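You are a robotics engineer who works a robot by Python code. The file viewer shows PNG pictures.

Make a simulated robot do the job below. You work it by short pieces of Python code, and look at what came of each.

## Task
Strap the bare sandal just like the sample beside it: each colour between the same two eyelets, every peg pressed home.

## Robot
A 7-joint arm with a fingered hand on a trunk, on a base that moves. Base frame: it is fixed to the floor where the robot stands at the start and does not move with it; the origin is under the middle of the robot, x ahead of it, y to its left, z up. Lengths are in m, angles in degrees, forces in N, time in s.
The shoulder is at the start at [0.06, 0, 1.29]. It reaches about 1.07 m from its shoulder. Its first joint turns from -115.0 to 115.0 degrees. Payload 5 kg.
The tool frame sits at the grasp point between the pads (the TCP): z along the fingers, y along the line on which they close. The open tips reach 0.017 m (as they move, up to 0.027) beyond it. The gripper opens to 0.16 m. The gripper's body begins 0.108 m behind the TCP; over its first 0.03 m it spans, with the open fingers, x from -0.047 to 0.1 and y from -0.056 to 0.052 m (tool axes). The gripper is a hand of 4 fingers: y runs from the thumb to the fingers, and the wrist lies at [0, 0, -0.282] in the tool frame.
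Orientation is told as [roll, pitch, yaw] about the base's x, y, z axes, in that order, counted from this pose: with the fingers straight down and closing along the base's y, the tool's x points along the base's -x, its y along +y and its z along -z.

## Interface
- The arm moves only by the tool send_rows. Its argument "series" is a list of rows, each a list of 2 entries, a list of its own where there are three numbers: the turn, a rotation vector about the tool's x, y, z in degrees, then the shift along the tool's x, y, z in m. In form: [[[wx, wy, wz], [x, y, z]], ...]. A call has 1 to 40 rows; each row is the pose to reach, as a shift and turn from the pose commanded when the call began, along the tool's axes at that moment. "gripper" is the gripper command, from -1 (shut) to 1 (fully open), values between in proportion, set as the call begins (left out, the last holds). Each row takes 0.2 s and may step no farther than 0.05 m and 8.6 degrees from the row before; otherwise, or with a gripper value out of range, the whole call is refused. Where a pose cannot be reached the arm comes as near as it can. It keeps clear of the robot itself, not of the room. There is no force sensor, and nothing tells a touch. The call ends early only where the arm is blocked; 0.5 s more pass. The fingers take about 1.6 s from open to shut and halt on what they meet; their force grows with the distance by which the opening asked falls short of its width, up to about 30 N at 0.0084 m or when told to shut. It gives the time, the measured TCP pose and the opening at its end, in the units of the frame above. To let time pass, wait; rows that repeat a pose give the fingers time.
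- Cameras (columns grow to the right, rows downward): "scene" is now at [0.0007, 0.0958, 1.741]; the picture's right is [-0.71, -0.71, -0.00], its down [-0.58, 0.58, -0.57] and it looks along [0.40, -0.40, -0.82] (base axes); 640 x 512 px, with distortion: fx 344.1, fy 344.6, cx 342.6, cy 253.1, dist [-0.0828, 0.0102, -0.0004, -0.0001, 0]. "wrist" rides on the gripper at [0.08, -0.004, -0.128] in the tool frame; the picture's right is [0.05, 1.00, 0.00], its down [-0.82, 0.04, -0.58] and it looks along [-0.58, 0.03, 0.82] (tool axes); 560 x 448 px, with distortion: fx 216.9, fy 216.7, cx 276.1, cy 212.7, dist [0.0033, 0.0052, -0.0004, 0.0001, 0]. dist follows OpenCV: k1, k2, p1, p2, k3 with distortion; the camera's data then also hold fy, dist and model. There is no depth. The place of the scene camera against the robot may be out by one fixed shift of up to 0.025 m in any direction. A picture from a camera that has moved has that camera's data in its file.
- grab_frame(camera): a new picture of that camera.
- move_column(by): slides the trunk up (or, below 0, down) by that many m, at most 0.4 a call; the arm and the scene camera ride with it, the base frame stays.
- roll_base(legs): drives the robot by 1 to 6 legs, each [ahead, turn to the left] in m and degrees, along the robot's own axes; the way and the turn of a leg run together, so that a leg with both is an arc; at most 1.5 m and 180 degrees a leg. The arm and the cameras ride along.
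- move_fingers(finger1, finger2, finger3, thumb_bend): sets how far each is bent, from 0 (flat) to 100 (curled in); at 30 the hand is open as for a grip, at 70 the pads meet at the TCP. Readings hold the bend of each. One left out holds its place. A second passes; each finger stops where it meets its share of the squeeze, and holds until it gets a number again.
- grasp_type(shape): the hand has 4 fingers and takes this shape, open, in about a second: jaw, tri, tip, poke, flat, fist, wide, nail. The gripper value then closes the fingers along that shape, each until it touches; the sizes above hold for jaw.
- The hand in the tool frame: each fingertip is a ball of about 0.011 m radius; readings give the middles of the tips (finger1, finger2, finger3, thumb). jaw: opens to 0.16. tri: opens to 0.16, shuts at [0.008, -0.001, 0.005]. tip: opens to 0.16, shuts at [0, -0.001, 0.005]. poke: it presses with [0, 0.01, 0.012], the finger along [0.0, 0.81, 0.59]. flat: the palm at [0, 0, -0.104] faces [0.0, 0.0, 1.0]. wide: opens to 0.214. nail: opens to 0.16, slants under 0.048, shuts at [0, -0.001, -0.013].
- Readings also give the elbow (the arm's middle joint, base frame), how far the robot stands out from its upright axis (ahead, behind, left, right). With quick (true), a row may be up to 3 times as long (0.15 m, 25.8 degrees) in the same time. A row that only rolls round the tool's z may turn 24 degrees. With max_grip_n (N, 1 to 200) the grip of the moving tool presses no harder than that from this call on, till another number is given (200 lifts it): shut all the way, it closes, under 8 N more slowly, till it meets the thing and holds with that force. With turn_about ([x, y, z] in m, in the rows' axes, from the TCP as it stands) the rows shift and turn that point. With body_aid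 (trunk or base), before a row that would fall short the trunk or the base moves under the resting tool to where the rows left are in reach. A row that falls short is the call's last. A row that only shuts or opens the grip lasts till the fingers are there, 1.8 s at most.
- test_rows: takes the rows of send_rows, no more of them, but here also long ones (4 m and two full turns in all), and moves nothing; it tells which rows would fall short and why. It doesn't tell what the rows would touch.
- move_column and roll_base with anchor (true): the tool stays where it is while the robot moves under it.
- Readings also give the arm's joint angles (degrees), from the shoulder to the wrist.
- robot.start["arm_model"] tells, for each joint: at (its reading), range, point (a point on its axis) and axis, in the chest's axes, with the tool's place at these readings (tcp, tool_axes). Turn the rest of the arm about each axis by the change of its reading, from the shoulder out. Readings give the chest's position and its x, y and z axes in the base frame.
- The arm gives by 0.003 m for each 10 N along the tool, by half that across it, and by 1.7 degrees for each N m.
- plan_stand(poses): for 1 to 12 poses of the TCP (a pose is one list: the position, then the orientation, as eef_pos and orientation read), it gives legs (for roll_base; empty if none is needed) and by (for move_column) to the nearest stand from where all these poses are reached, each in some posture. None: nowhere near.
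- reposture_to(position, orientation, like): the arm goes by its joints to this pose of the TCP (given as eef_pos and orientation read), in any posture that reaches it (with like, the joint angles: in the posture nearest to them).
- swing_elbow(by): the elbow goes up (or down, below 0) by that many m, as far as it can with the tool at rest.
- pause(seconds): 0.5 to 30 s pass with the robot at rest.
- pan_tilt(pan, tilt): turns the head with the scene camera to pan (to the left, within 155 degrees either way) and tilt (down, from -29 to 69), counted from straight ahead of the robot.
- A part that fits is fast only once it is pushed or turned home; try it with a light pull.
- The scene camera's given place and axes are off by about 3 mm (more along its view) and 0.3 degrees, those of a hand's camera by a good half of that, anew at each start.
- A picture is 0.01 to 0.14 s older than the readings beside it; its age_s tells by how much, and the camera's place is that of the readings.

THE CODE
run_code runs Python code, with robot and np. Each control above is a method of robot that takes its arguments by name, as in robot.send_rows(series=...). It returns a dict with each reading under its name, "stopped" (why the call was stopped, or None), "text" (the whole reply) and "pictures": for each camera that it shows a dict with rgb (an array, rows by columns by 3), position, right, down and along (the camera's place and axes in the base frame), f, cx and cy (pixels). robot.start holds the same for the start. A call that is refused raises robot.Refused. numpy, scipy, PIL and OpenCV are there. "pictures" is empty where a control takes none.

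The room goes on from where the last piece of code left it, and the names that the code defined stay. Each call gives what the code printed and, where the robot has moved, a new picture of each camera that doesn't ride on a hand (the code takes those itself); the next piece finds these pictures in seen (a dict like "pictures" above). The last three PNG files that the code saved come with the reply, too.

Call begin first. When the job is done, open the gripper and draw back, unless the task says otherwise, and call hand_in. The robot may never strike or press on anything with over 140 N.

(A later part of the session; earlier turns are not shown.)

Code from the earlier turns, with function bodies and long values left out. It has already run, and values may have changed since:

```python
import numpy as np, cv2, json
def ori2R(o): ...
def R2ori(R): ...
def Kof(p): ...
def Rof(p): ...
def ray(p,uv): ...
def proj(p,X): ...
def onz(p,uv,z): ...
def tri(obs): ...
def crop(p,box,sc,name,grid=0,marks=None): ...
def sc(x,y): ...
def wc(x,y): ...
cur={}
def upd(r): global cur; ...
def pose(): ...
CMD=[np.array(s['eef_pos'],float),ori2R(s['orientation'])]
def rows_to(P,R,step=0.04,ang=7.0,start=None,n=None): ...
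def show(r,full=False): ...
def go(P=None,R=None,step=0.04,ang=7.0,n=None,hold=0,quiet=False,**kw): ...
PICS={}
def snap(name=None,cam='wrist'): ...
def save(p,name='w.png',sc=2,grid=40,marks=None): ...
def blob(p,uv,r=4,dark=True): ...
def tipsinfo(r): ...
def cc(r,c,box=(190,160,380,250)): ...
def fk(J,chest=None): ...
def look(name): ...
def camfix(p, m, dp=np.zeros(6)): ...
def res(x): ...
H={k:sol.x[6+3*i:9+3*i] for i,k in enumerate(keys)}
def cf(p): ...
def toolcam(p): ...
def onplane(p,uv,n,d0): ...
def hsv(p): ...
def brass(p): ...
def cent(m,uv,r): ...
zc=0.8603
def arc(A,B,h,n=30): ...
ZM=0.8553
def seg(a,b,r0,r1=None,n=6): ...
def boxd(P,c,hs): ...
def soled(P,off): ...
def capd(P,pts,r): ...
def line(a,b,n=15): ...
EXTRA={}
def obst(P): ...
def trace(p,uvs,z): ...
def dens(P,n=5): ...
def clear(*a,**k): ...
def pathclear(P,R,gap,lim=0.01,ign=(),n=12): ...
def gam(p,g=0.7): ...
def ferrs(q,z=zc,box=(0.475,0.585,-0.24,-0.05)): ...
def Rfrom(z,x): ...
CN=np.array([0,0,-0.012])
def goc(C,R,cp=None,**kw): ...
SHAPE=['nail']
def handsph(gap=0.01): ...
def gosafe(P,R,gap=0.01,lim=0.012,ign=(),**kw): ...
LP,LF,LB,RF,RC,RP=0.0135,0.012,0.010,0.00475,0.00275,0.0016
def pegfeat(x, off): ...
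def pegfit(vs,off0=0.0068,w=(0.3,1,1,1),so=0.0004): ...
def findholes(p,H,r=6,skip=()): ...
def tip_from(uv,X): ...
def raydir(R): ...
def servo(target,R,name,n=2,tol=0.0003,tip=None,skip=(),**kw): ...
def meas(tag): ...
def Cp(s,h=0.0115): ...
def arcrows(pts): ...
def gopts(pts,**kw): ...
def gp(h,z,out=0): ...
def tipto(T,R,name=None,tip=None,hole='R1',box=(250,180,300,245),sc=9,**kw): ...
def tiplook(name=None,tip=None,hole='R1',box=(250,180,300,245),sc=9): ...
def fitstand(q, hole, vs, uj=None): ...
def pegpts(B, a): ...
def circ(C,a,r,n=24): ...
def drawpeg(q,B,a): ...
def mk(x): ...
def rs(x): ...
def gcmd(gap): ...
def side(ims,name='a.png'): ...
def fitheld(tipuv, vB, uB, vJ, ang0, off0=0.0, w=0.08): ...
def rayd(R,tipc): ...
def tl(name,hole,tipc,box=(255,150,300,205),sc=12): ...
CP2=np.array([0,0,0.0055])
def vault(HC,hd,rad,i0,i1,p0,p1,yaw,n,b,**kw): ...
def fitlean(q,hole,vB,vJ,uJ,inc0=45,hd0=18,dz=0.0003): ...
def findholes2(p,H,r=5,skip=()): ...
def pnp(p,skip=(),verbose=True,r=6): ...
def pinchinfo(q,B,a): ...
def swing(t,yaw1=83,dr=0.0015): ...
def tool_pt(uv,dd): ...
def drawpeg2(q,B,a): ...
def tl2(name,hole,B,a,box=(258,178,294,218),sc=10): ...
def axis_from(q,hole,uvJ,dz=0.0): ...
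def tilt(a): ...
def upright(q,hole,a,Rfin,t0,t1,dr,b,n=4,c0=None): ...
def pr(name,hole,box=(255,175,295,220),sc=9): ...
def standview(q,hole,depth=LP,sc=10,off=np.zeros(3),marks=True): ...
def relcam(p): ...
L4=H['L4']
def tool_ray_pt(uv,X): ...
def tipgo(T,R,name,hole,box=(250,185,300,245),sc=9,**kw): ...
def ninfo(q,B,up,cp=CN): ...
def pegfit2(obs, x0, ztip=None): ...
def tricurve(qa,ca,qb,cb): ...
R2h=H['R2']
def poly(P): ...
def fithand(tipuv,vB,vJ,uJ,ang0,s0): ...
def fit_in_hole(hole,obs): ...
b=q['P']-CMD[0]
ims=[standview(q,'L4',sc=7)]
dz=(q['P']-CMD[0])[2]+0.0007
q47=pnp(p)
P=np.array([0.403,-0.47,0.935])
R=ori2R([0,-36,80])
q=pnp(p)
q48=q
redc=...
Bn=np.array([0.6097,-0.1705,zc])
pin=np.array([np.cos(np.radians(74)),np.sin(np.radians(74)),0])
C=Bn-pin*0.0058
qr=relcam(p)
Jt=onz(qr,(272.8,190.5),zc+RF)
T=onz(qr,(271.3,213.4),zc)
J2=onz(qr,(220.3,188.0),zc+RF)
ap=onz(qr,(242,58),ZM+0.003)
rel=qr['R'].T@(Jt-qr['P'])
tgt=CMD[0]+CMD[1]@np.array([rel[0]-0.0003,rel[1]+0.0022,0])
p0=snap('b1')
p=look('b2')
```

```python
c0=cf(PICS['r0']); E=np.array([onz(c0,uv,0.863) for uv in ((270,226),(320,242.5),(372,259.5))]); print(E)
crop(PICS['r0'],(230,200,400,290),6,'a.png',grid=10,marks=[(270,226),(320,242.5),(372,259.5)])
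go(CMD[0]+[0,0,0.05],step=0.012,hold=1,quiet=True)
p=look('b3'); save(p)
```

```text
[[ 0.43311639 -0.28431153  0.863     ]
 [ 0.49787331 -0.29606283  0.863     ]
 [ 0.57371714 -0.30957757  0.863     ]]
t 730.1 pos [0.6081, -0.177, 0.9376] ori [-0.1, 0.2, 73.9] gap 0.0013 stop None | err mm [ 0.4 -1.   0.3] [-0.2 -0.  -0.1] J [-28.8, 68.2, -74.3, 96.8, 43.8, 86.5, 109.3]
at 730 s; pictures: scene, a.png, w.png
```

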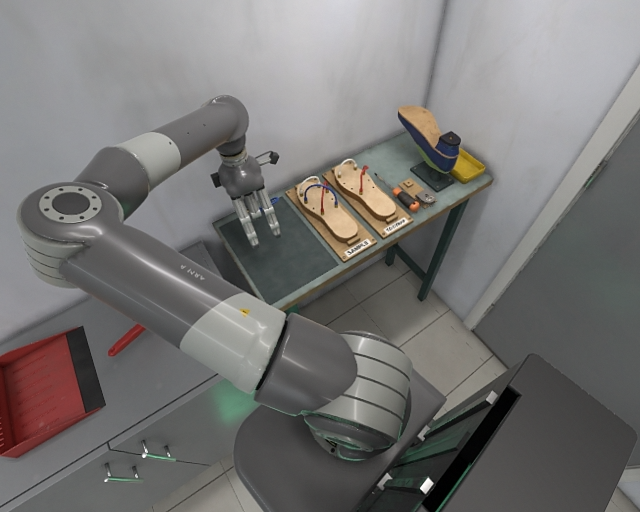

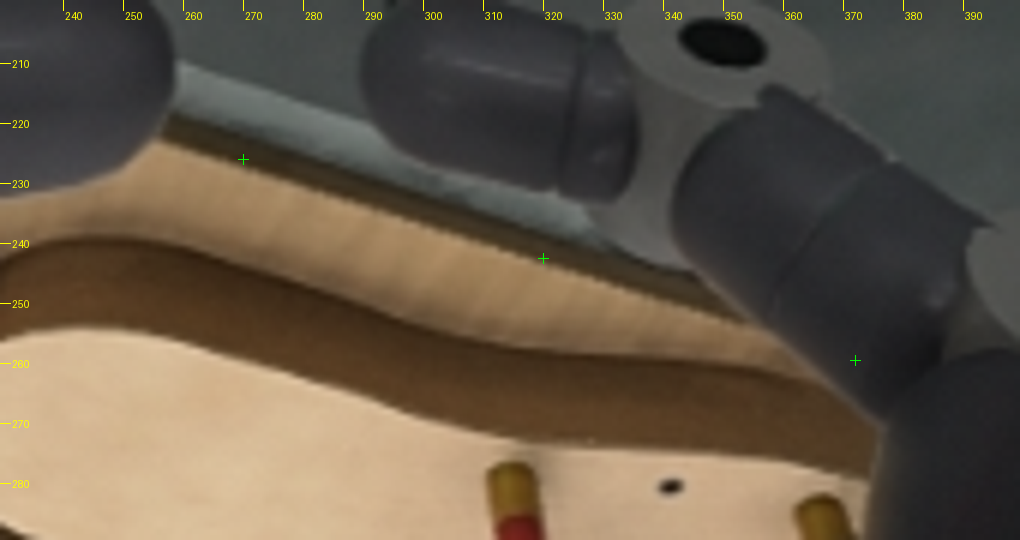

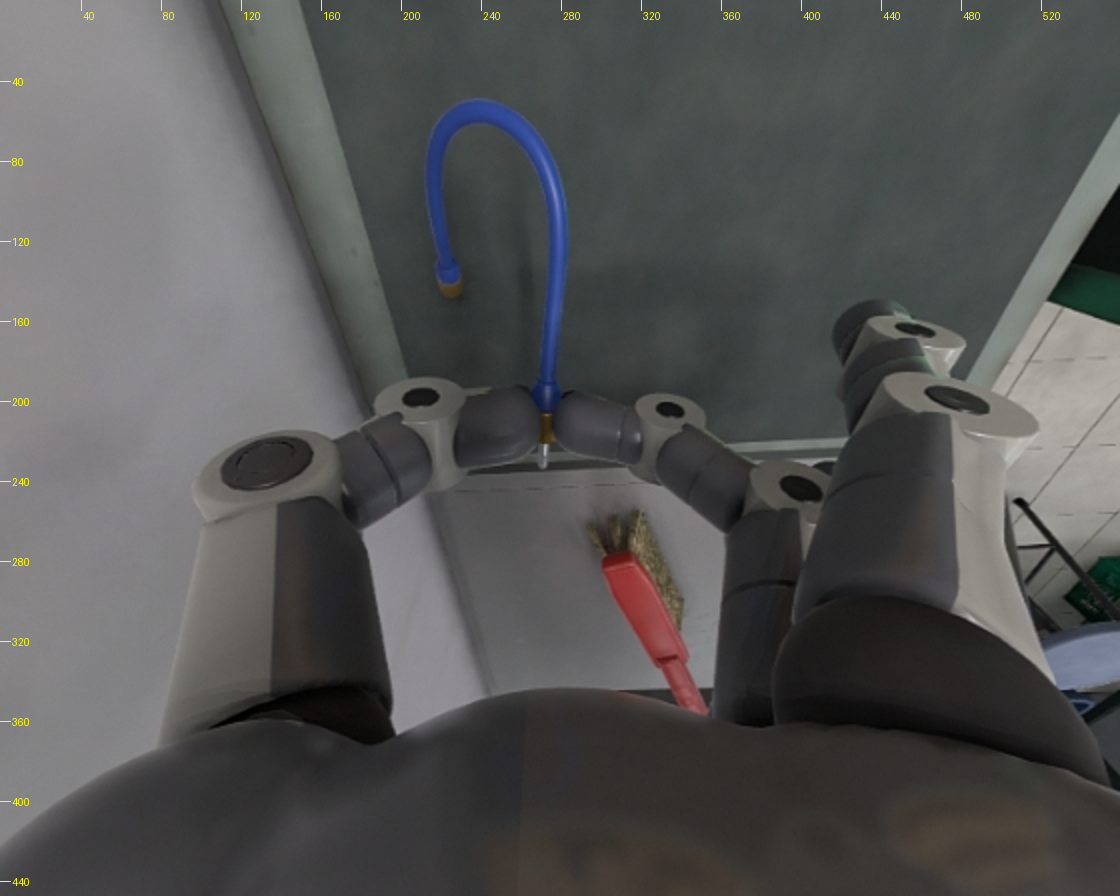

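```python
R=ori2R([0,0,78]); Cd=np.array([0.525,-0.203,0.8556]); ex=R[:,0]; ey=R[:,1]
print(clear(Cd,R,0.019,0.02,ign=('cab','bench')),clear(Cd-ey*0.039,R,0.019,0.02,ign=('cab','bench')))
go(Cd-ex*0.04+[0,0,0.09],R,step=0.015,hold=2,quiet=True)
go(Cd-ex*0.012+[0,0,0.04],R,step=0.008,quiet=True)
go(Cd+[0,0,0.004],R,step=0.007,quiet=True)
go(Cd,R,step=0.003,quiet=True)
pa=snap('b4')
go(hold=1,gripper=-0.77,max_grip_n=200,quiet=True)
go(Cd+[0,0,0.022],step=0.011,quiet=True)
go(Cd-ey*0.039+[0,0,0.022],step=0.02,quiet=True)
p=snap('b5'); t5=cur['time']; save(p)
r=upd(robot.pause(seconds=0.8)); p2=snap('b6')
print(t5,cur['time'],ferrs(p,box=(0.45,0.62,-0.3,-0.15)),ferrs(p2,box=(0.45,0.62,-0.3,-0.15)))
crop(gam(p2,0.8),(245,150,345,225),10,'a.png',grid=5)
```

```text
[] []
741.1 741.9 [array([ 0.52926502, -0.19833447,  0.8603    ]), array([ 0.56884211, -0.20428873,  0.8603    ])] [array([ 0.5295738 , -0.19863409,  0.8603    ]), array([ 0.56884302, -0.2045601 ,  0.8603    ])]
at 742 s; pictures: scene, w.png, a.png
```

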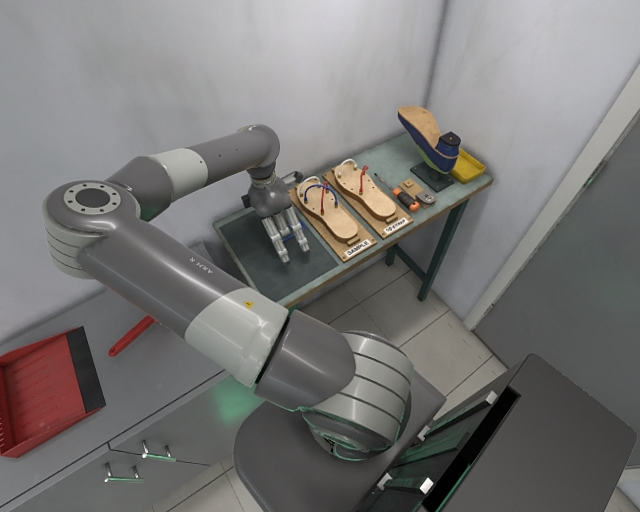

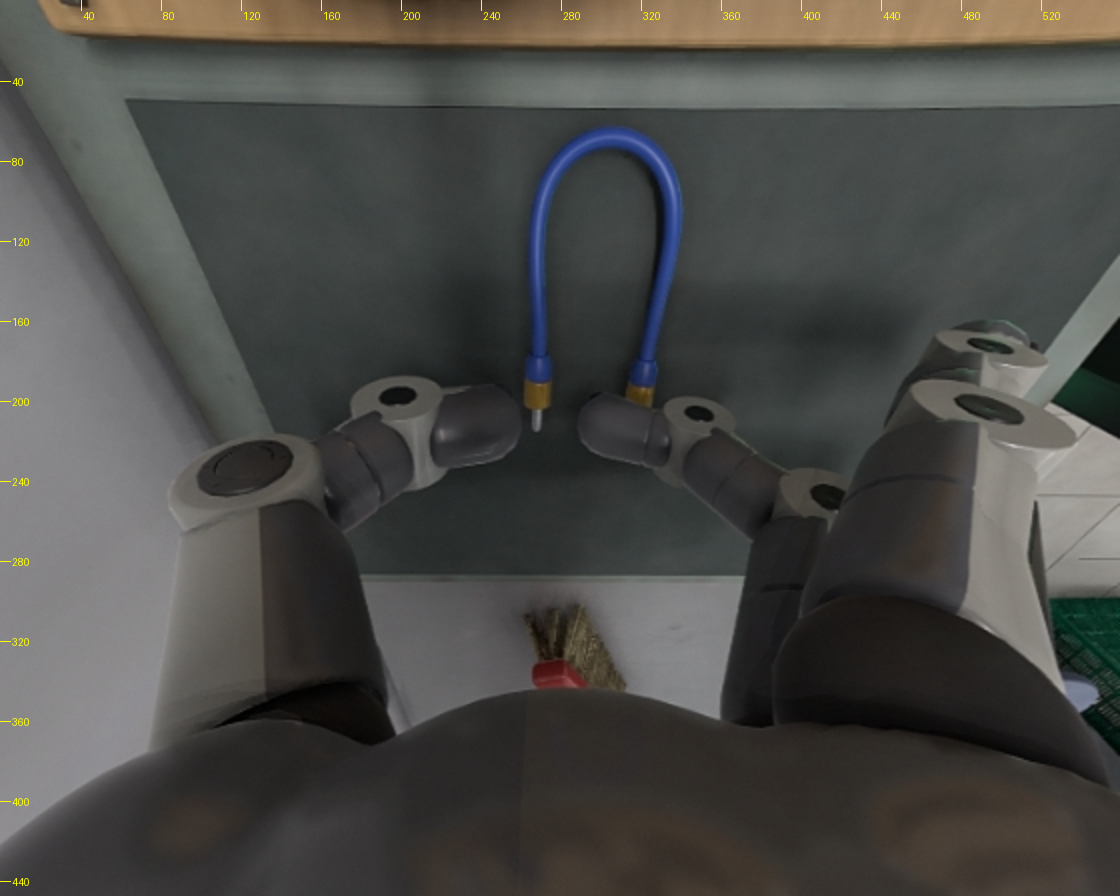

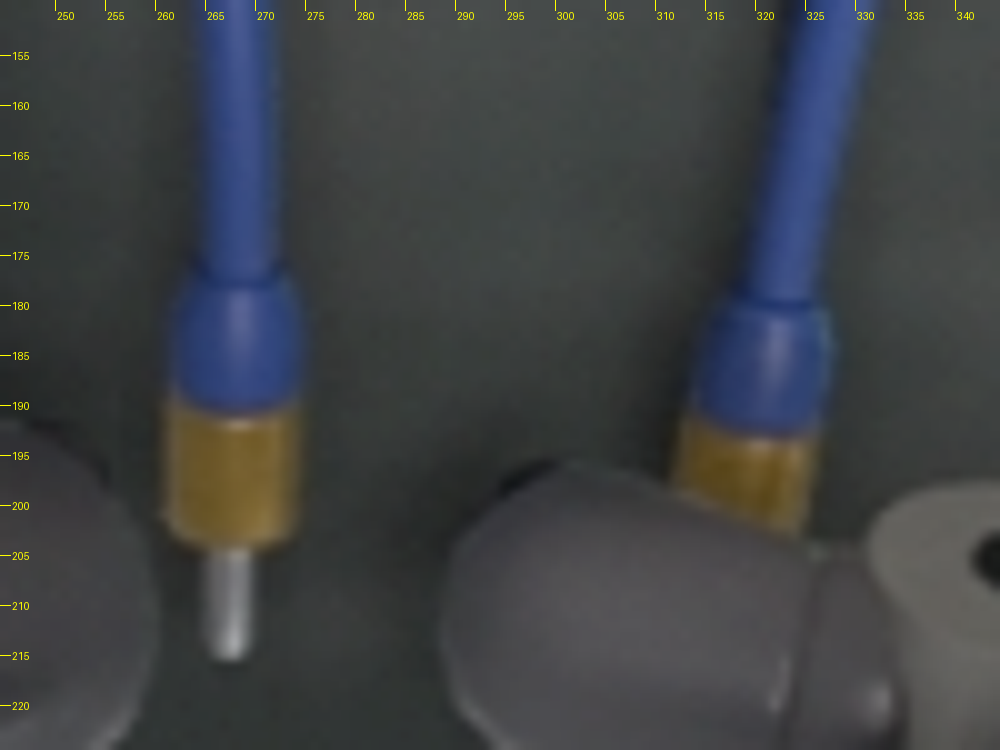

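```python
qr=relcam(p2)
Jt=onz(qr,(267.7,191.0),zc+RF); T=onz(qr,(267.3,213.3),zc)
rel=qr['R'].T@(Jt-qr['P']); hdg=np.degrees(np.arctan2(*(T-Jt)[1::-1])); print('rel',rel*1e3,'heading',hdg)
tgt=CMD[0]+CMD[1]@np.array([rel[0]-0.0003,rel[1]+0.0003,0]); tgt[2]=0.8552
R=ori2R([0,0,round(hdg)])
go([tgt[0],tgt[1],0.868],R,quiet=True)
go(tgt,step=0.005,quiet=True); print(cur['eef_pos'],tgt)
go(hold=4,gripper=-1,max_grip_n=5,quiet=True); print(cur['finger_gap'],cur['bend'],cur['eef_pos'])
p0=snap('b7')
go(CMD[0]+[0,0,0.032],step=0.008,hold=1)
p=look('b8'); tipsinfo(cur)
side([crop(gam(p0,0.8),(245,150,345,245),5.5,None,grid=10),crop(gam(p,0.8),(245,150,345,245),5.5,None,grid=10)])
```

```text
rel [-0.03150432 -5.59700582 12.47      ] heading 78.56024496769962
[0.5697, -0.2119, 0.8544] [ 0.56839793 -0.21188561  0.8552    ]
0.0007 [16.0, 74.0, 16.0, 60.0] [0.5671, -0.2117, 0.8563]
t 747.3 pos [0.5693, -0.2121, 0.8872] ori [0.1, 0.2, 78.9] gap 0.0007 stop None | err mm [ 0.9 -0.2  0. ] [-0.2  0.1 -0.1] J [-25.1, 70.4, -70.4, 102.0, 50.5, 80.1, 98.0]
t 747.9 pos [0.5692, -0.212, 0.8873] ori [0.1, 0.1, 78.9] gap 0.0007 stop None | err mm [ 0.8 -0.1  0.1] [-0.1  0.1 -0.1] J [-25.1, 70.4, -70.4, 102.0, 50.5, 80.1, 98.0]
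nail gap 0.0007 bend [23.0, 74.0, 22.0, 60.0] [[0.0301, 0.0992, 0.0021], [-0.0001, 0.0099, -0.0112], [-0.0303, 0.1006, 0.0018], [0.0006, -0.0154, -0.0147]]
at 748 s; pictures: scene, a.png
```

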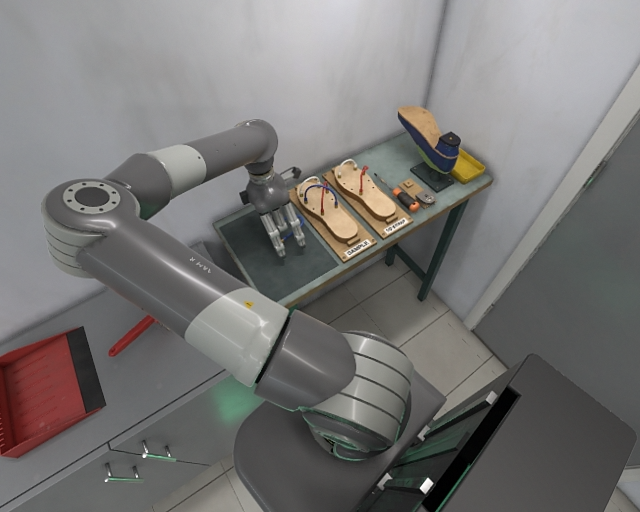

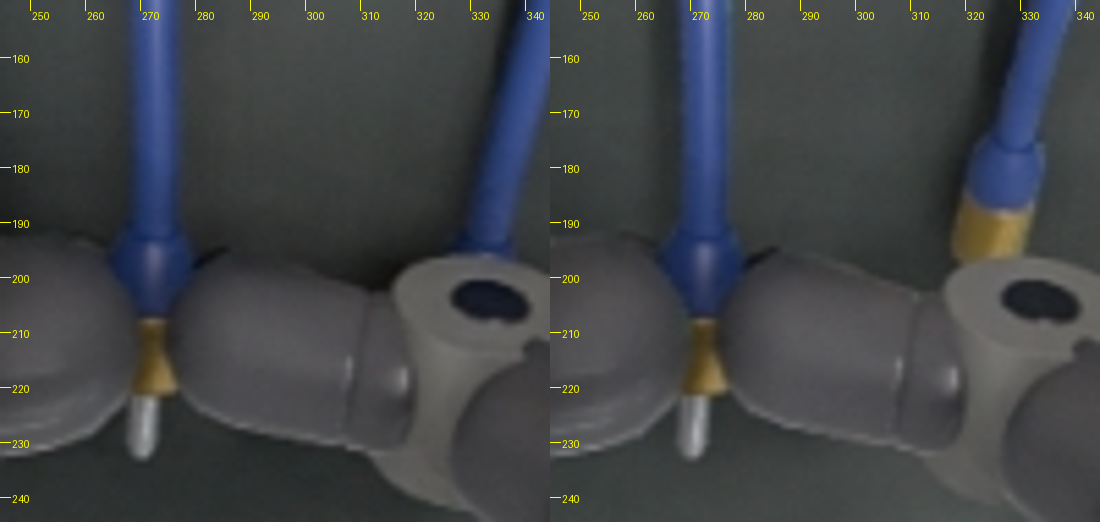

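```python
go([0.565,-0.20,0.96],step=0.012,quiet=True)
go([0.53,-0.16,1.0],[0,0,100],step=0.012,ang=5,quiet=True)
for yaw,P in ((180,[0.51,-0.15,1.0]),(260,[0.50,-0.15,1.0]),(345,[0.56,-0.137,0.98])):
    gosafe(P,[0,0,yaw],0.003,0.008,step=0.012,ang=5,quiet=True,ign=('cab',))
p=look('b9'); save(p); tipsinfo(cur)
```

```text
t 764.9 pos [0.5608, -0.1374, 0.9796] ori [0.0, -0.1, -15.0] gap 0.0013 stop None | err mm [ 0.8 -0.4 -0.4] [-0.  -0.1  0. ] J [1.4, 28.6, -17.0, 107.8, -2.5, 52.5, -113.3]
nail gap 0.0013 bend [23.0, 74.0, 22.0, 60.0] [[0.0301, 0.0992, 0.0021], [-0.0001, 0.0099, -0.0112], [-0.0303, 0.1006, 0.0018], [-0.0002, -0.0152, -0.0133]]
at 765 s; pictures: scene, w.png
```

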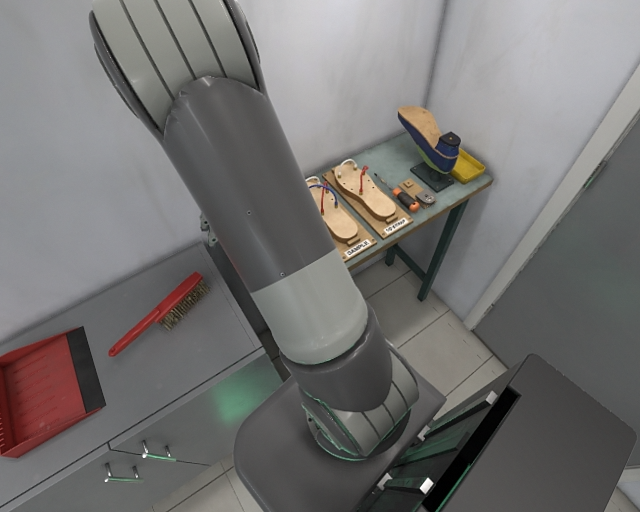

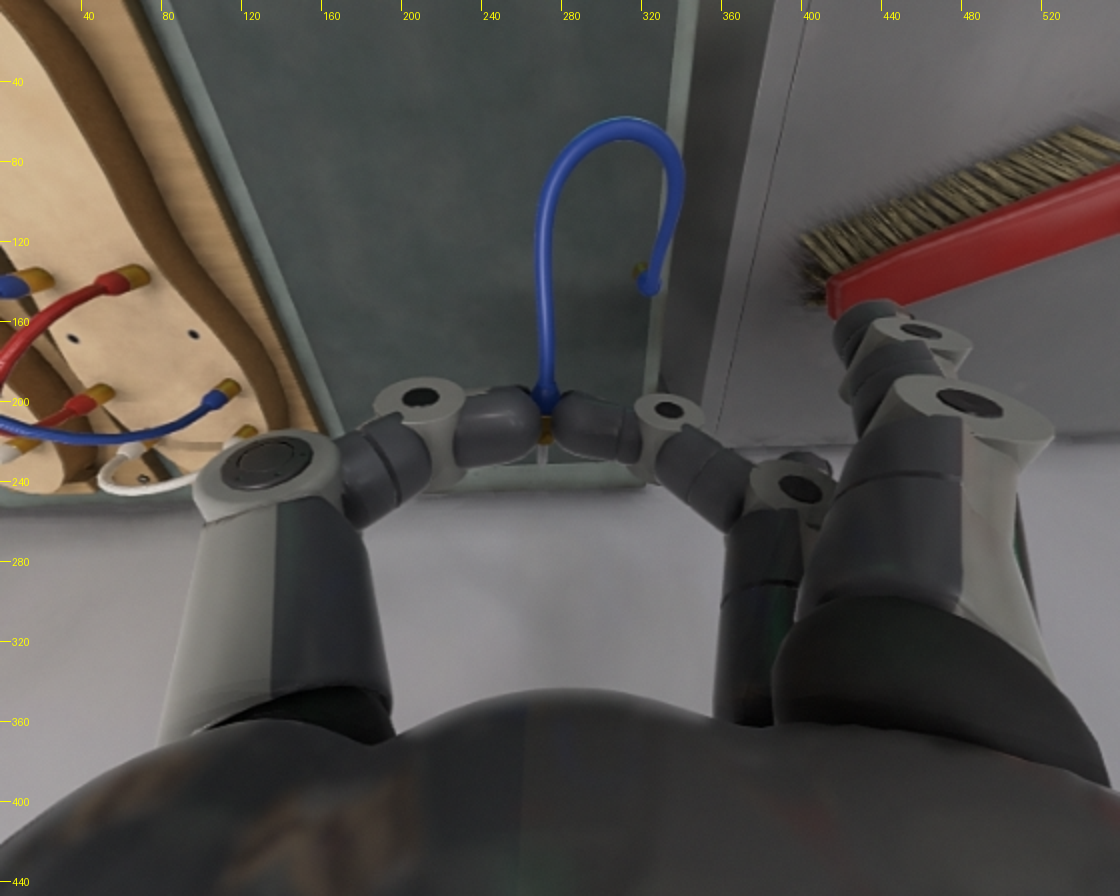

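```python
Ra=ori2R([0,0,345]); Cs=np.array([0.53,-0.130,0.8678]); ex=Ra[:,0]
goc(Cs-ex*0.055+[0,-0.004,0.10],Ra,step=0.012,quiet=True)
goc(Cs-ex*0.012+[0,-0.002,0.03],Ra,step=0.009,quiet=True)
goc(Cs+[0,0,0.0006],Ra,step=0.005,quiet=True)
pa=snap('b10')
go(hold=2,max_grip_n=1.5,quiet=True)
pts=[(Cs-ori2R([0,pt,345])@CN,ori2R([0,pt,345])) for pt in np.linspace(0,-36,9)[1:]]
gopts(pts+[pts[-1]])
pb=snap('b11'); print(cur['finger_gap'],cur['bend'])
go(hold=4,max_grip_n=5,quiet=True)
go(CMD[0]+[0,0,0.03],step=0.006,hold=1,quiet=True)
p=look('b12'); tipsinfo(cur)
side([crop(gam(x,0.7),(250,175,300,245),7,None,grid=5) for x in (pa,pb,p)]); save(pa)
```

```text
t 774.1 pos [0.5387, -0.133, 0.857] ori [-0.1, -36.2, -14.8] gap 0.0008 stop None | err mm [ 1.9 -1.2 -1.1] [-0.1 -0.2  0.1] J [32.5, 38.5, 17.0, 139.3, 21.1, -38.8, -98.9]
0.0008 [8.0, 74.0, 8.0, 60.0]
t 777.9 pos [0.5376, -0.1324, 0.8874] ori [-0.1, -36.2, -14.9] gap 0.0005 stop None | err mm [ 0.8 -0.6 -0.7] [-0.1 -0.2  0. ] J [32.3, 32.9, 17.0, 140.5, 20.3, -33.8, -99.6]
nail gap 0.0005 bend [23.0, 74.0, 22.0, 60.0] [[0.0303, 0.1, 0.0023], [-0.0001, 0.0099, -0.0112], [-0.0298, 0.1006, 0.0017], [-0.0014, -0.0148, -0.0123]]
at 778 s; pictures: scene, a.png, w.png
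```

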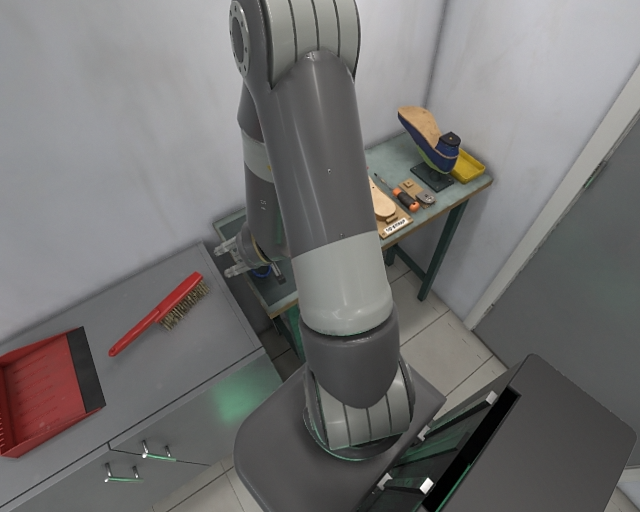

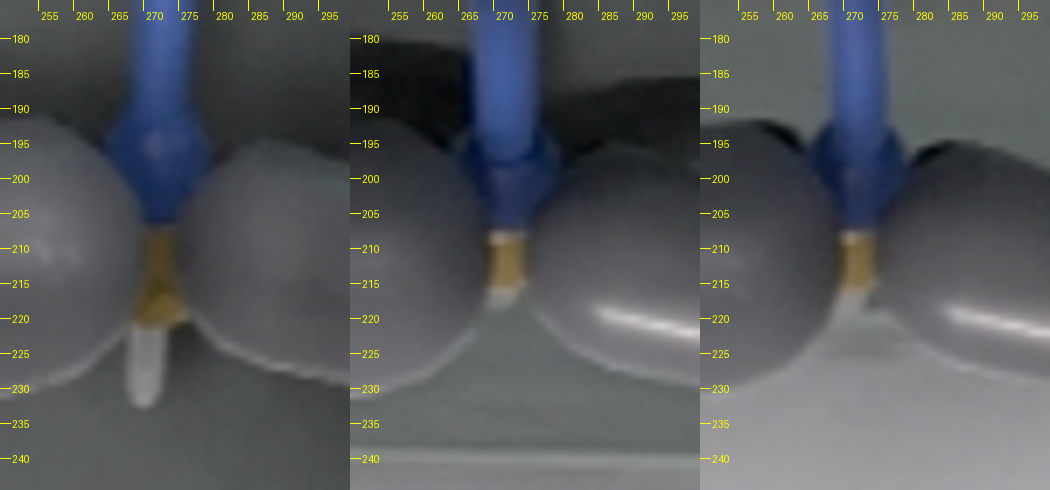

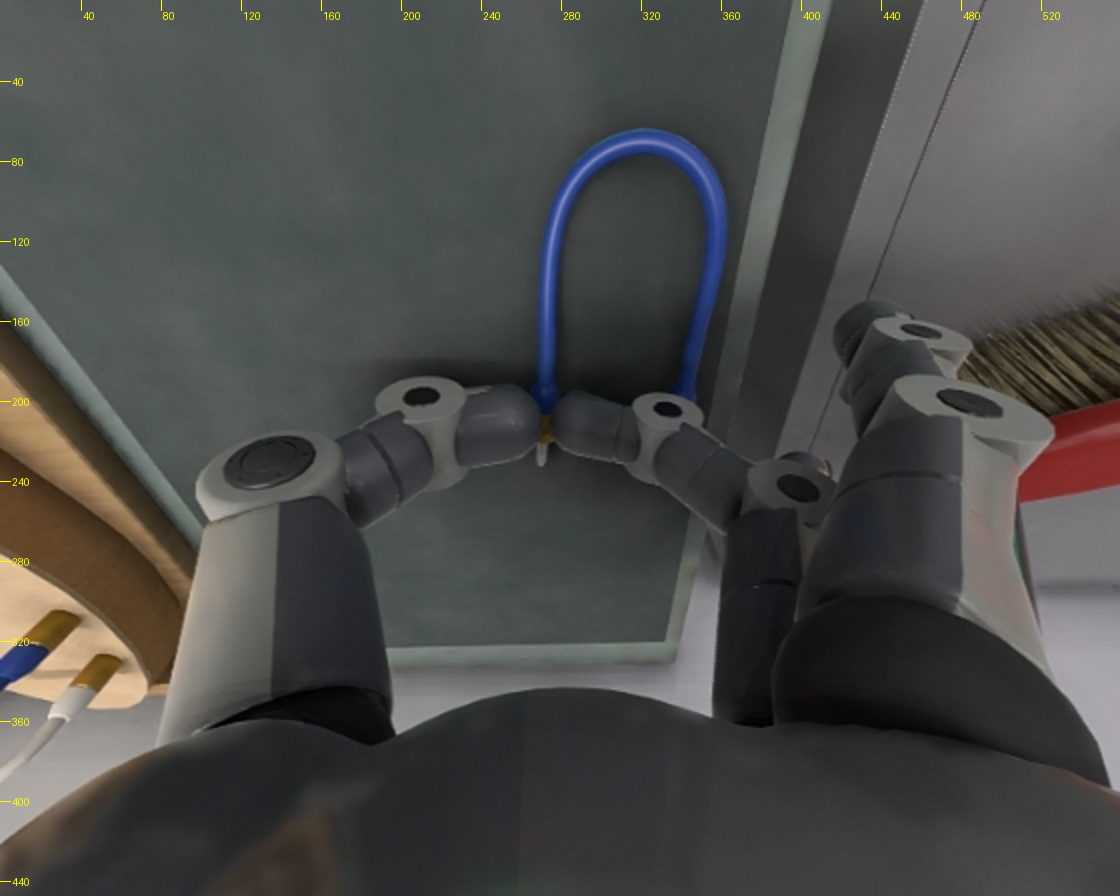

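```python
go([0.52,-0.14,0.98],[0,-15,345],step=0.012,ang=4,quiet=True)
go([0.48,-0.20,1.07],[0,10,290],step=0.015,ang=5,quiet=True)
go([0.44,-0.32,1.09],[0,35,230],step=0.02,ang=5,quiet=True)
print(pathclear([0.44,-0.50,1.04],[0,68,188],0.003,0.03))
go([0.44,-0.50,1.04],[0,68,188],step=0.02,ang=4,hold=2)
p=look('b13'); tipsinfo(cur); save(p)
crop(gam(p,0.7),(250,175,300,245),10,'a.png',grid=5)
R4=H['R4']
for yaw in (176,182,188,194,200):
    for pit in (70,73):
        R=ori2R([0,pit,yaw]); TT=np.array([-0.0204,-0.0016,0.0005]); print(yaw,pit,clear(R4+[0,0,-0.002]-R@TT,R,0.003,0.012),'|',clear(R4+[0.009,0,-0.005]-R@TT,R,0.015,0.005))
```

```text
{}
t 790.3 pos [0.4409, -0.4998, 1.0404] ori [0.4, 67.9, -171.8] gap 0.0 stop None | err mm [0.9 0.2 0.4] [-0.2  0.1 -0.2] J [51.0, 48.7, -34.2, 102.3, 62.6, 107.5, -87.4]
t 790.9 pos [0.4407, -0.4999, 1.0405] ori [0.5, 67.9, -171.7] gap 0.0 stop None | err mm [0.7 0.1 0.5] [-0.2  0.1 -0.2] J [50.9, 48.6, -34.2, 102.4, 62.6, 107.5, -87.4]
nail gap 0.0 bend [23.0, 76.0, 23.0, 86.0] [[0.0303, 0.1, 0.0023], [0.0004, 0.0055, -0.0126], [-0.0294, 0.0999, 0.0025], [0.0001, -0.0124, -0.0139]]
176 70 [(-6.2, 'f3', 'block'), (2.0, 'f3', 'handle'), (4.5, 'th', 'red'), (9.2, 'th', 'sole'), (10.7, 'f3', 'bench'), (11.9, 'f2', 'sole')] | [(-6.6, 'th', 'red'), (-6.2, 'f3', 'block'), (-1.0, 'f3', 'handle')]
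176 73 [(-6.6, 'f3', 'block'), (0.2, 'f3', 'handle'), (5.7, 'th', 'red'), (8.3, 'palm', 'sole'), (8.8, 'th', 'sole'), (10.7, 'f3', 'bench'), (11.8, 'f2', 'sole'), (11.9, 'palm', 'handle')] | [(-7.0, 'f3', 'block'), (-5.3, 'th', 'red'), (-3.2, 'f3', 'handle'), (2.7, 'palm', 'sole')]
182 70 [(-4.2, 'f3', 'block'), (4.6, 'f3', 'handle'), (8.5, 'th', 'red'), (9.2, 'th', 'sole'), (10.7, 'f3', 'bench'), (11.9, 'f2', 'sole')] | [(-5.1, 'f3', 'block'), (-2.0, 'th', 'red'), (2.1, 'f3', 'handle')]
182 73 [(-5.7, 'f3', 'block'), (2.7, 'f3', 'handle'), (8.8, 'th', 'sole'), (9.8, 'th', 'red'), (10.2, 'palm', 'handle'), (10.7, 'f3', 'bench'), (11.2, 'palm', 'sole'), (11.8, 'f2', 'sole')] | [(-6.1, 'f3', 'block'), (-0.7, 'f3', 'handle'), (-0.6, 'th', 'red')]
188 70 [(-2.9, 'f3', 'block'), (7.6, 'f3', 'handle'), (9.2, 'th', 'sole'), (10.7, 'f3', 'bench'), (11.9, 'f2', 'sole')] | [(-2.0, 'f3', 'block'), (2.6, 'th', 'red'), (4.7, 'f3', 'handle')]
188 73 [(-4.1, 'f3', 'block'), (5.2, 'f3', 'handle'), (8.8, 'th', 'sole'), (10.7, 'f3', 'bench'), (11.4, 'palm', 'handle'), (11.8, 'f2', 'sole')] | [(-3.3, 'f3', 'block'), (2.1, 'f3', 'handle'), (4.0, 'th', 'red')]
194 70 [(0.3, 'f3', 'block'), (9.2, 'th', 'sole'), (10.2, 'f3', 'handle'), (10.7, 'f3', 'bench'), (11.8, 'f2', 'sole')] | [(0.9, 'f3', 'block')]
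194 73 [(-1.3, 'f3', 'block'), (7.8, 'f3', 'handle'), (8.8, 'th', 'sole'), (10.7, 'f3', 'bench'), (11.7, 'f2', 'sole'), (11.8, 'palm', 'handle')] | [(-1.5, 'f3', 'block')]
200 70 [(3.3, 'f3', 'block'), (9.2, 'th', 'sole'), (10.7, 'f3', 'bench'), (11.6, 'f2', 'sole')] | [(3.1, 'f3', 'block')]
200 73 [(0.8, 'f3', 'block'), (8.8, 'th', 'sole'), (10.2, 'palm', 'handle'), (10.7, 'f3', 'bench'), (11.5, 'f3', 'handle'), (11.6, 'f2', 'sole')] | [(0.2, 'f3', 'block')]
at 791 s; pictures: scene, w.png, a.png
```

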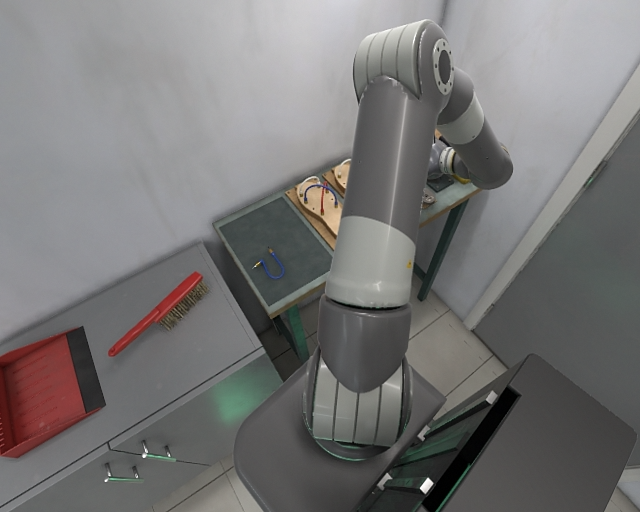

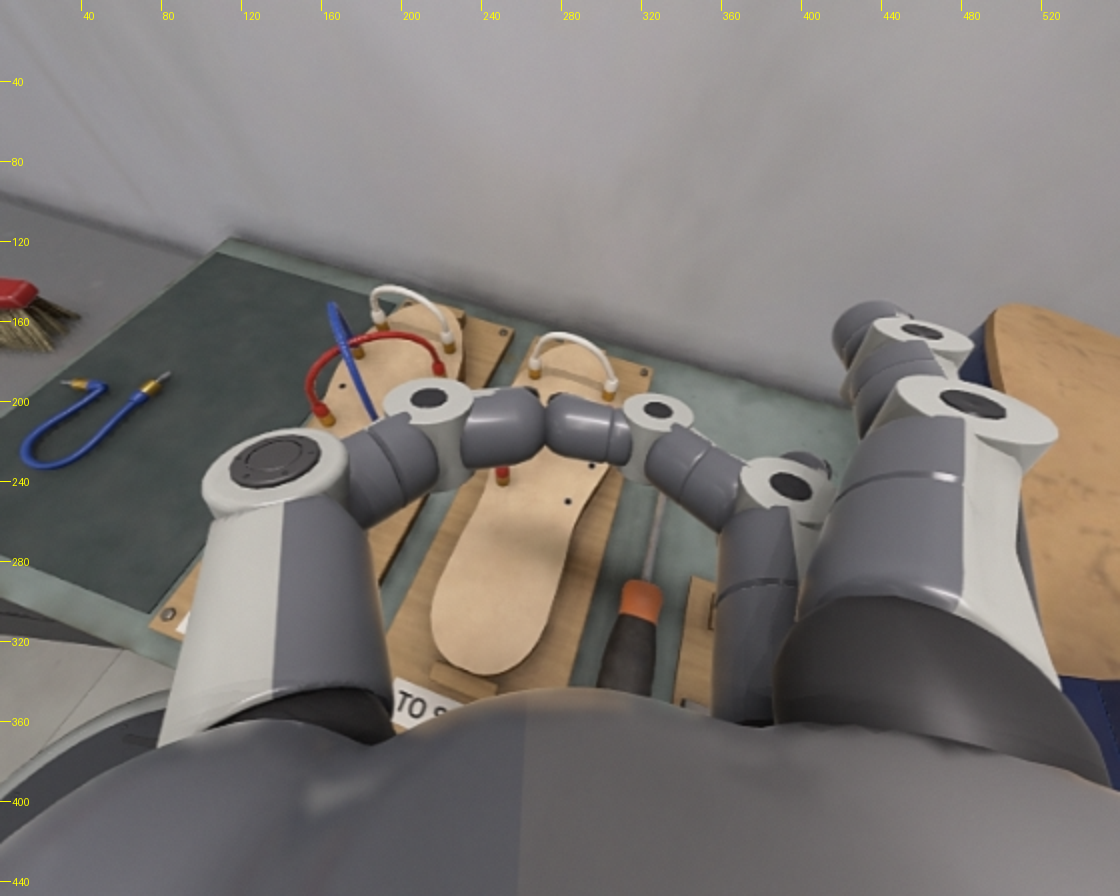

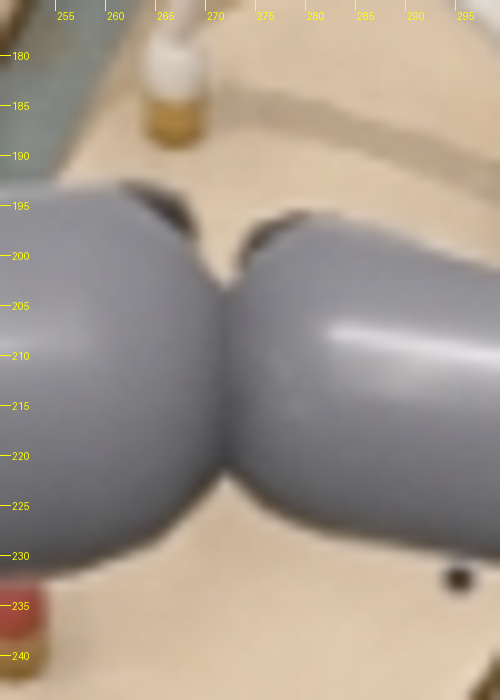

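```python
go([0.44,-0.33,1.08],[0,25,185],quiet=True,gripper=-0.77,max_grip_n=200)
gosafe([0.45,-0.17,1.0],[0,15,180],0.019,0.01,quiet=True,ign=('cab',))
p=look('b14'); save(p); print(ferrs(p,box=(0.35,0.65,-0.3,-0.05)))
```

```text
t 794.8 pos [0.4514, -0.1709, 0.9999] ori [-0.1, 14.9, 180.0] gap 0.0185 stop None | err mm [ 1.4 -0.9 -0.1] [0.1 0.1 0. ] J [-40.6, 29.3, -77.9, 135.2, 49.3, 49.2, -4.8]
[array([ 0.51390279, -0.1060636 ,  0.8603    ]), array([ 0.52048516, -0.16124324,  0.8603    ]), array([ 0.52163776, -0.15521604,  0.8603    ])]
at 795 s; pictures: scene, w.png
```

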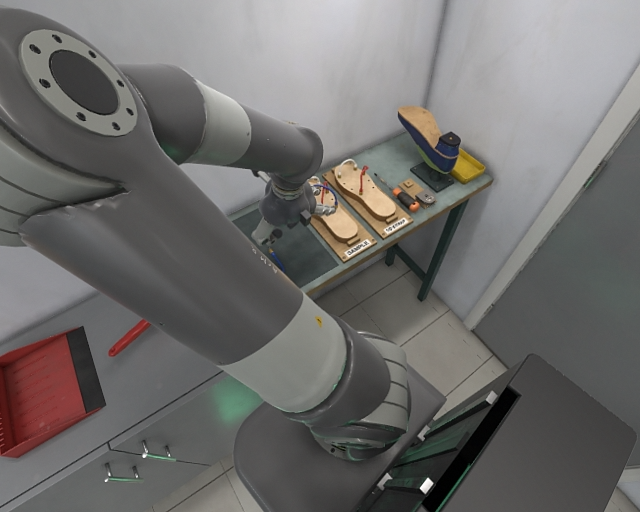

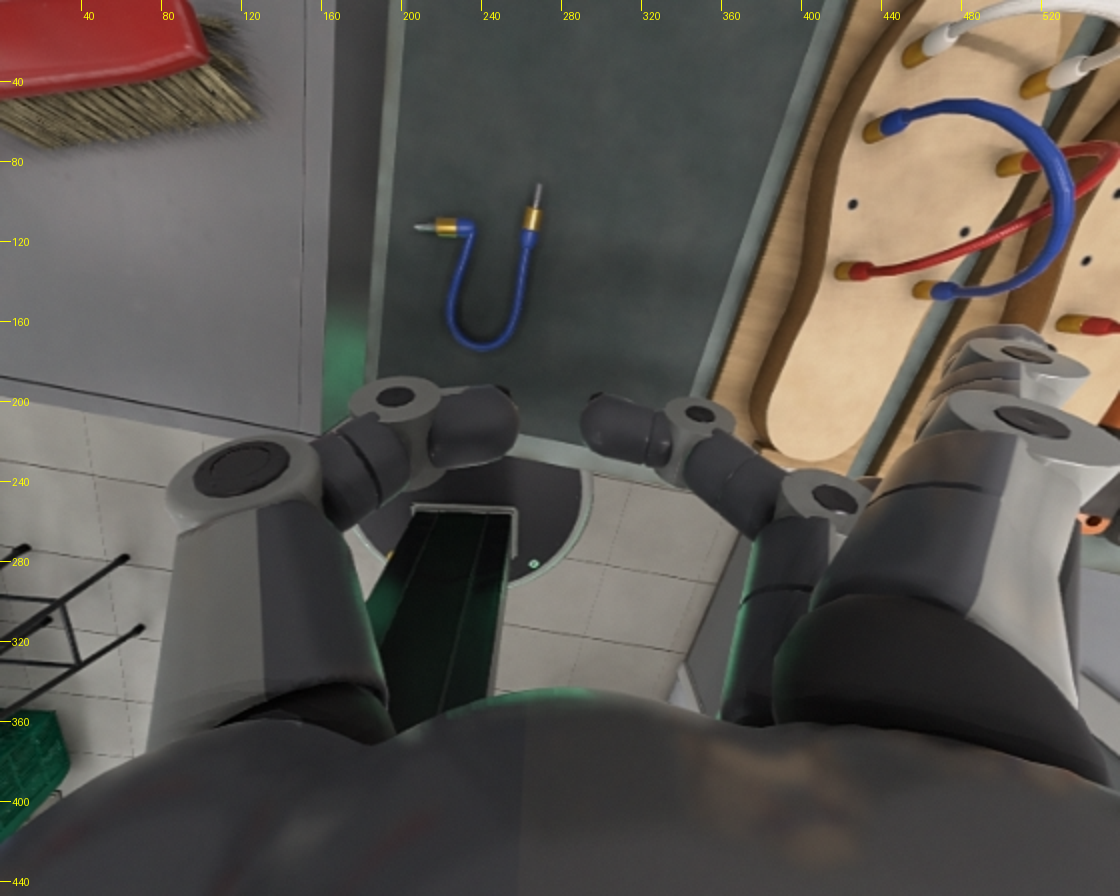

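```python
c=cf(p); J=onz(c,(264.6,114.8),zc); T=onz(c,(269.2,92),zc); hdg=np.degrees(np.arctan2(*(T-J)[1::-1])); print(J,T,hdg)
yaw=360+hdg
gosafe([0.48,-0.16,1.0],[0,0,270],0.019,0.01,quiet=True,ign=('cab',))
gosafe([J[0],J[1],0.96],[0,0,yaw],0.019,0.01,quiet=True,ign=('cab',))
go([J[0],J[1],0.878],step=0.015,hold=1,quiet=True)
p=look('b15'); save(p); crop(gam(p,0.8),(245,150,345,225),10,'a.png',grid=5)
```

```text
[ 0.51412748 -0.15660376  0.8603    ] [ 0.53843253 -0.16117858  0.8603    ] -10.65978212670361
t 803.2 pos [0.5157, -0.1572, 0.8797] ori [0.0, 0.1, -10.7] gap 0.0185 stop None | err mm [ 1.6 -0.6  1.7] [ 0.   0.1 -0. ] J [-0.2, 37.5, -22.8, 115.6, 16.8, 37.1, -129.8]
at 803 s; pictures: scene, w.png, a.png
```

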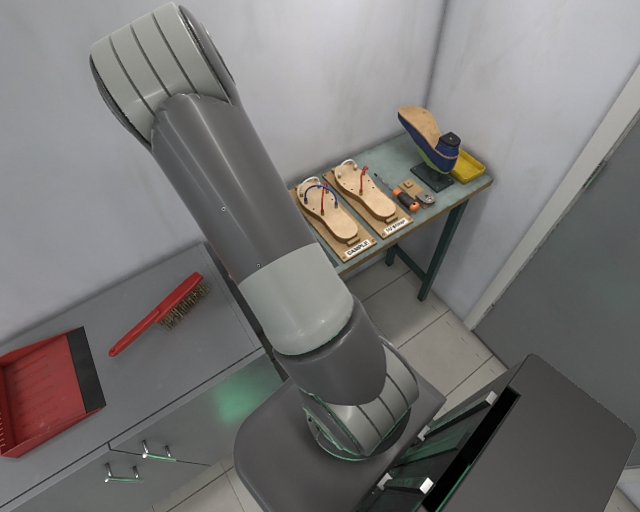

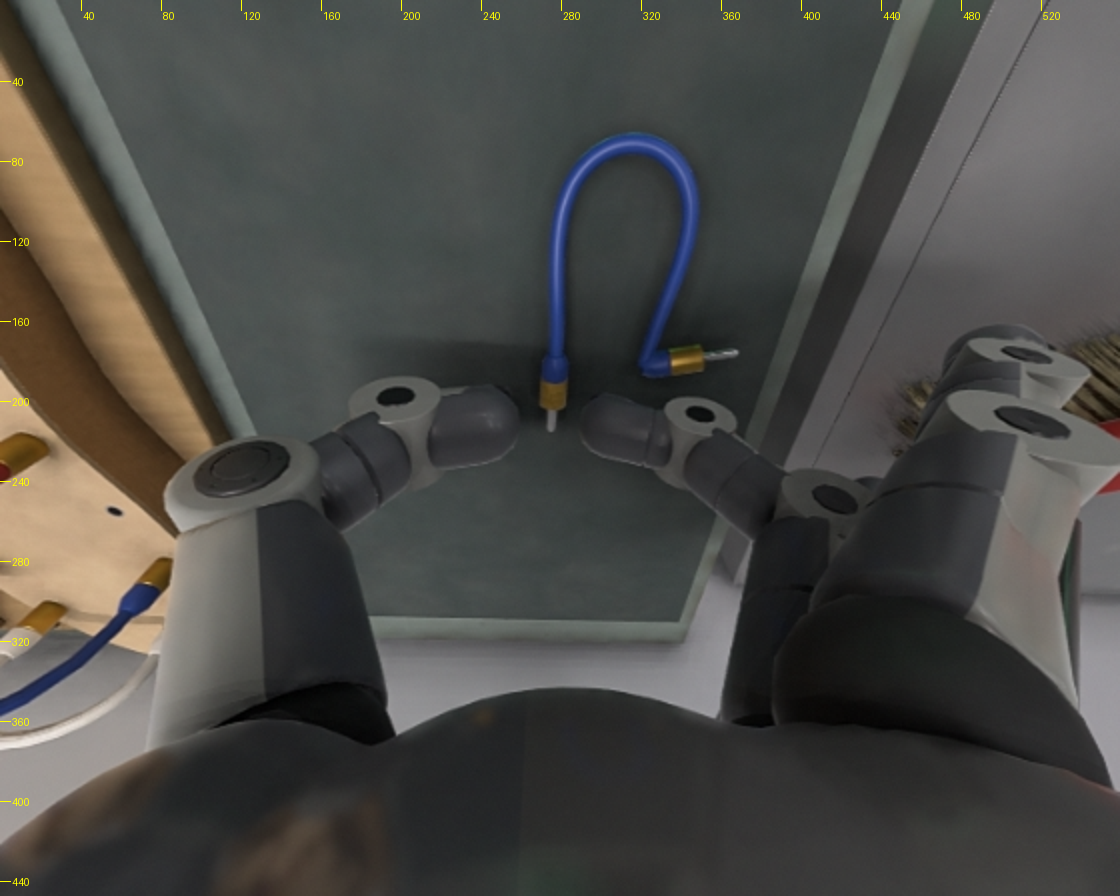

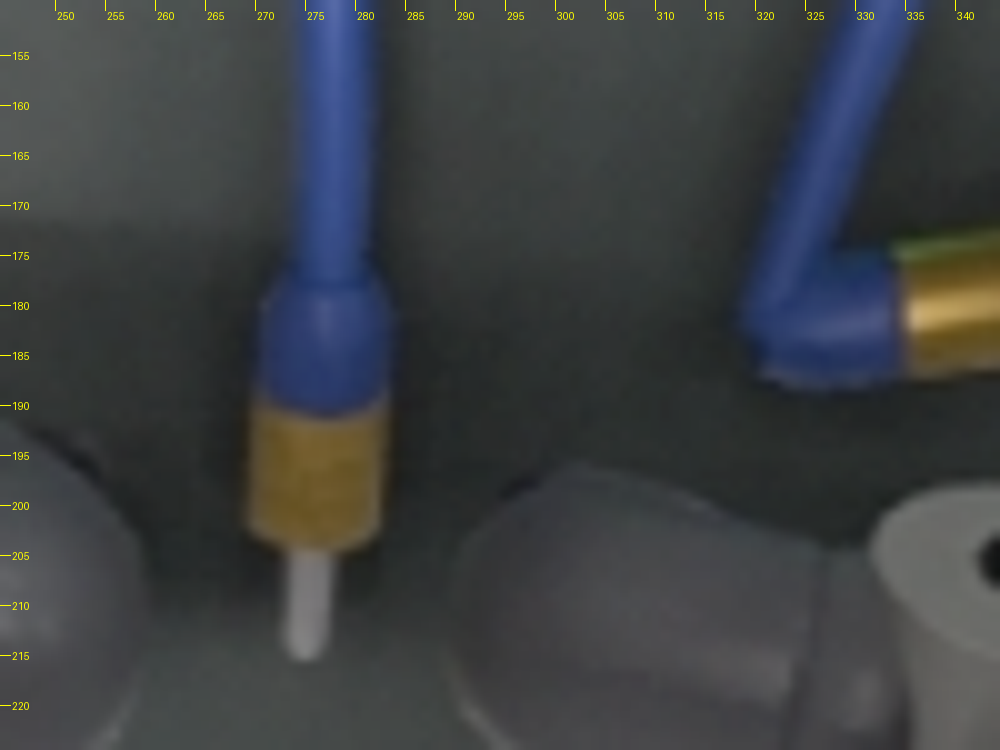

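```python
qr=relcam(p)
Jt=onz(qr,(276.5,191.3),zc+RF); T=onz(qr,(275.0,213.3),zc)
rel=qr['R'].T@(Jt-qr['P']); hdg=np.degrees(np.arctan2(*(T-Jt)[1::-1])); print('rel',rel*1e3,'heading',hdg)
tgt=CMD[0]+CMD[1]@np.array([rel[0]-0.0008,rel[1]+0.0006,0]); tgt[2]=0.8546
R=ori2R([0,0,360+hdg])
go([tgt[0],tgt[1],0.868],R,quiet=True)
go(tgt,step=0.005,quiet=True); print(cur['eef_pos'],tgt)
go(hold=4,gripper=-1,max_grip_n=5,quiet=True); print(cur['finger_gap'],cur['bend'],cur['eef_pos'])
p0=snap('b16')
go(CMD[0]+[0,0,0.032],step=0.008,quiet=True)
go(CMD[0]+[0,0,0.08],step=0.01,hold=1,quiet=True)
p=look('b17'); tipsinfo(cur); save(p)
side([crop(gam(p0,0.7),(250,175,300,245),8,None,grid=5),crop(gam(p,0.7),(250,175,300,245),8,None,grid=5)])
```

```text
rel [-0.59478002  0.97736396 13.63      ] heading -10.607590770834124
[0.516, -0.1565, 0.8537] [ 0.51578996 -0.15531161  0.8546    ]
0.0021 [20.0, 74.0, 17.0, 59.0] [0.516, -0.1565, 0.8534]
t 811.5 pos [0.5151, -0.1545, 0.9659] ori [0.0, 0.1, -10.7] gap 0.0021 stop None | err mm [-0.7  0.8 -0.7] [ 0.   0.1 -0.1] J [-6.1, 28.0, -29.5, 115.0, 7.3, 48.9, -127.7]
nail gap 0.0021 bend [23.0, 74.0, 20.0, 59.0] [[0.0296, 0.1004, 0.0022], [0.0004, 0.0098, -0.0111], [-0.0297, 0.1028, 0.0011], [-0.0004, -0.0159, -0.0144]]
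at 811 s; pictures: scene, w.png, a.png
```

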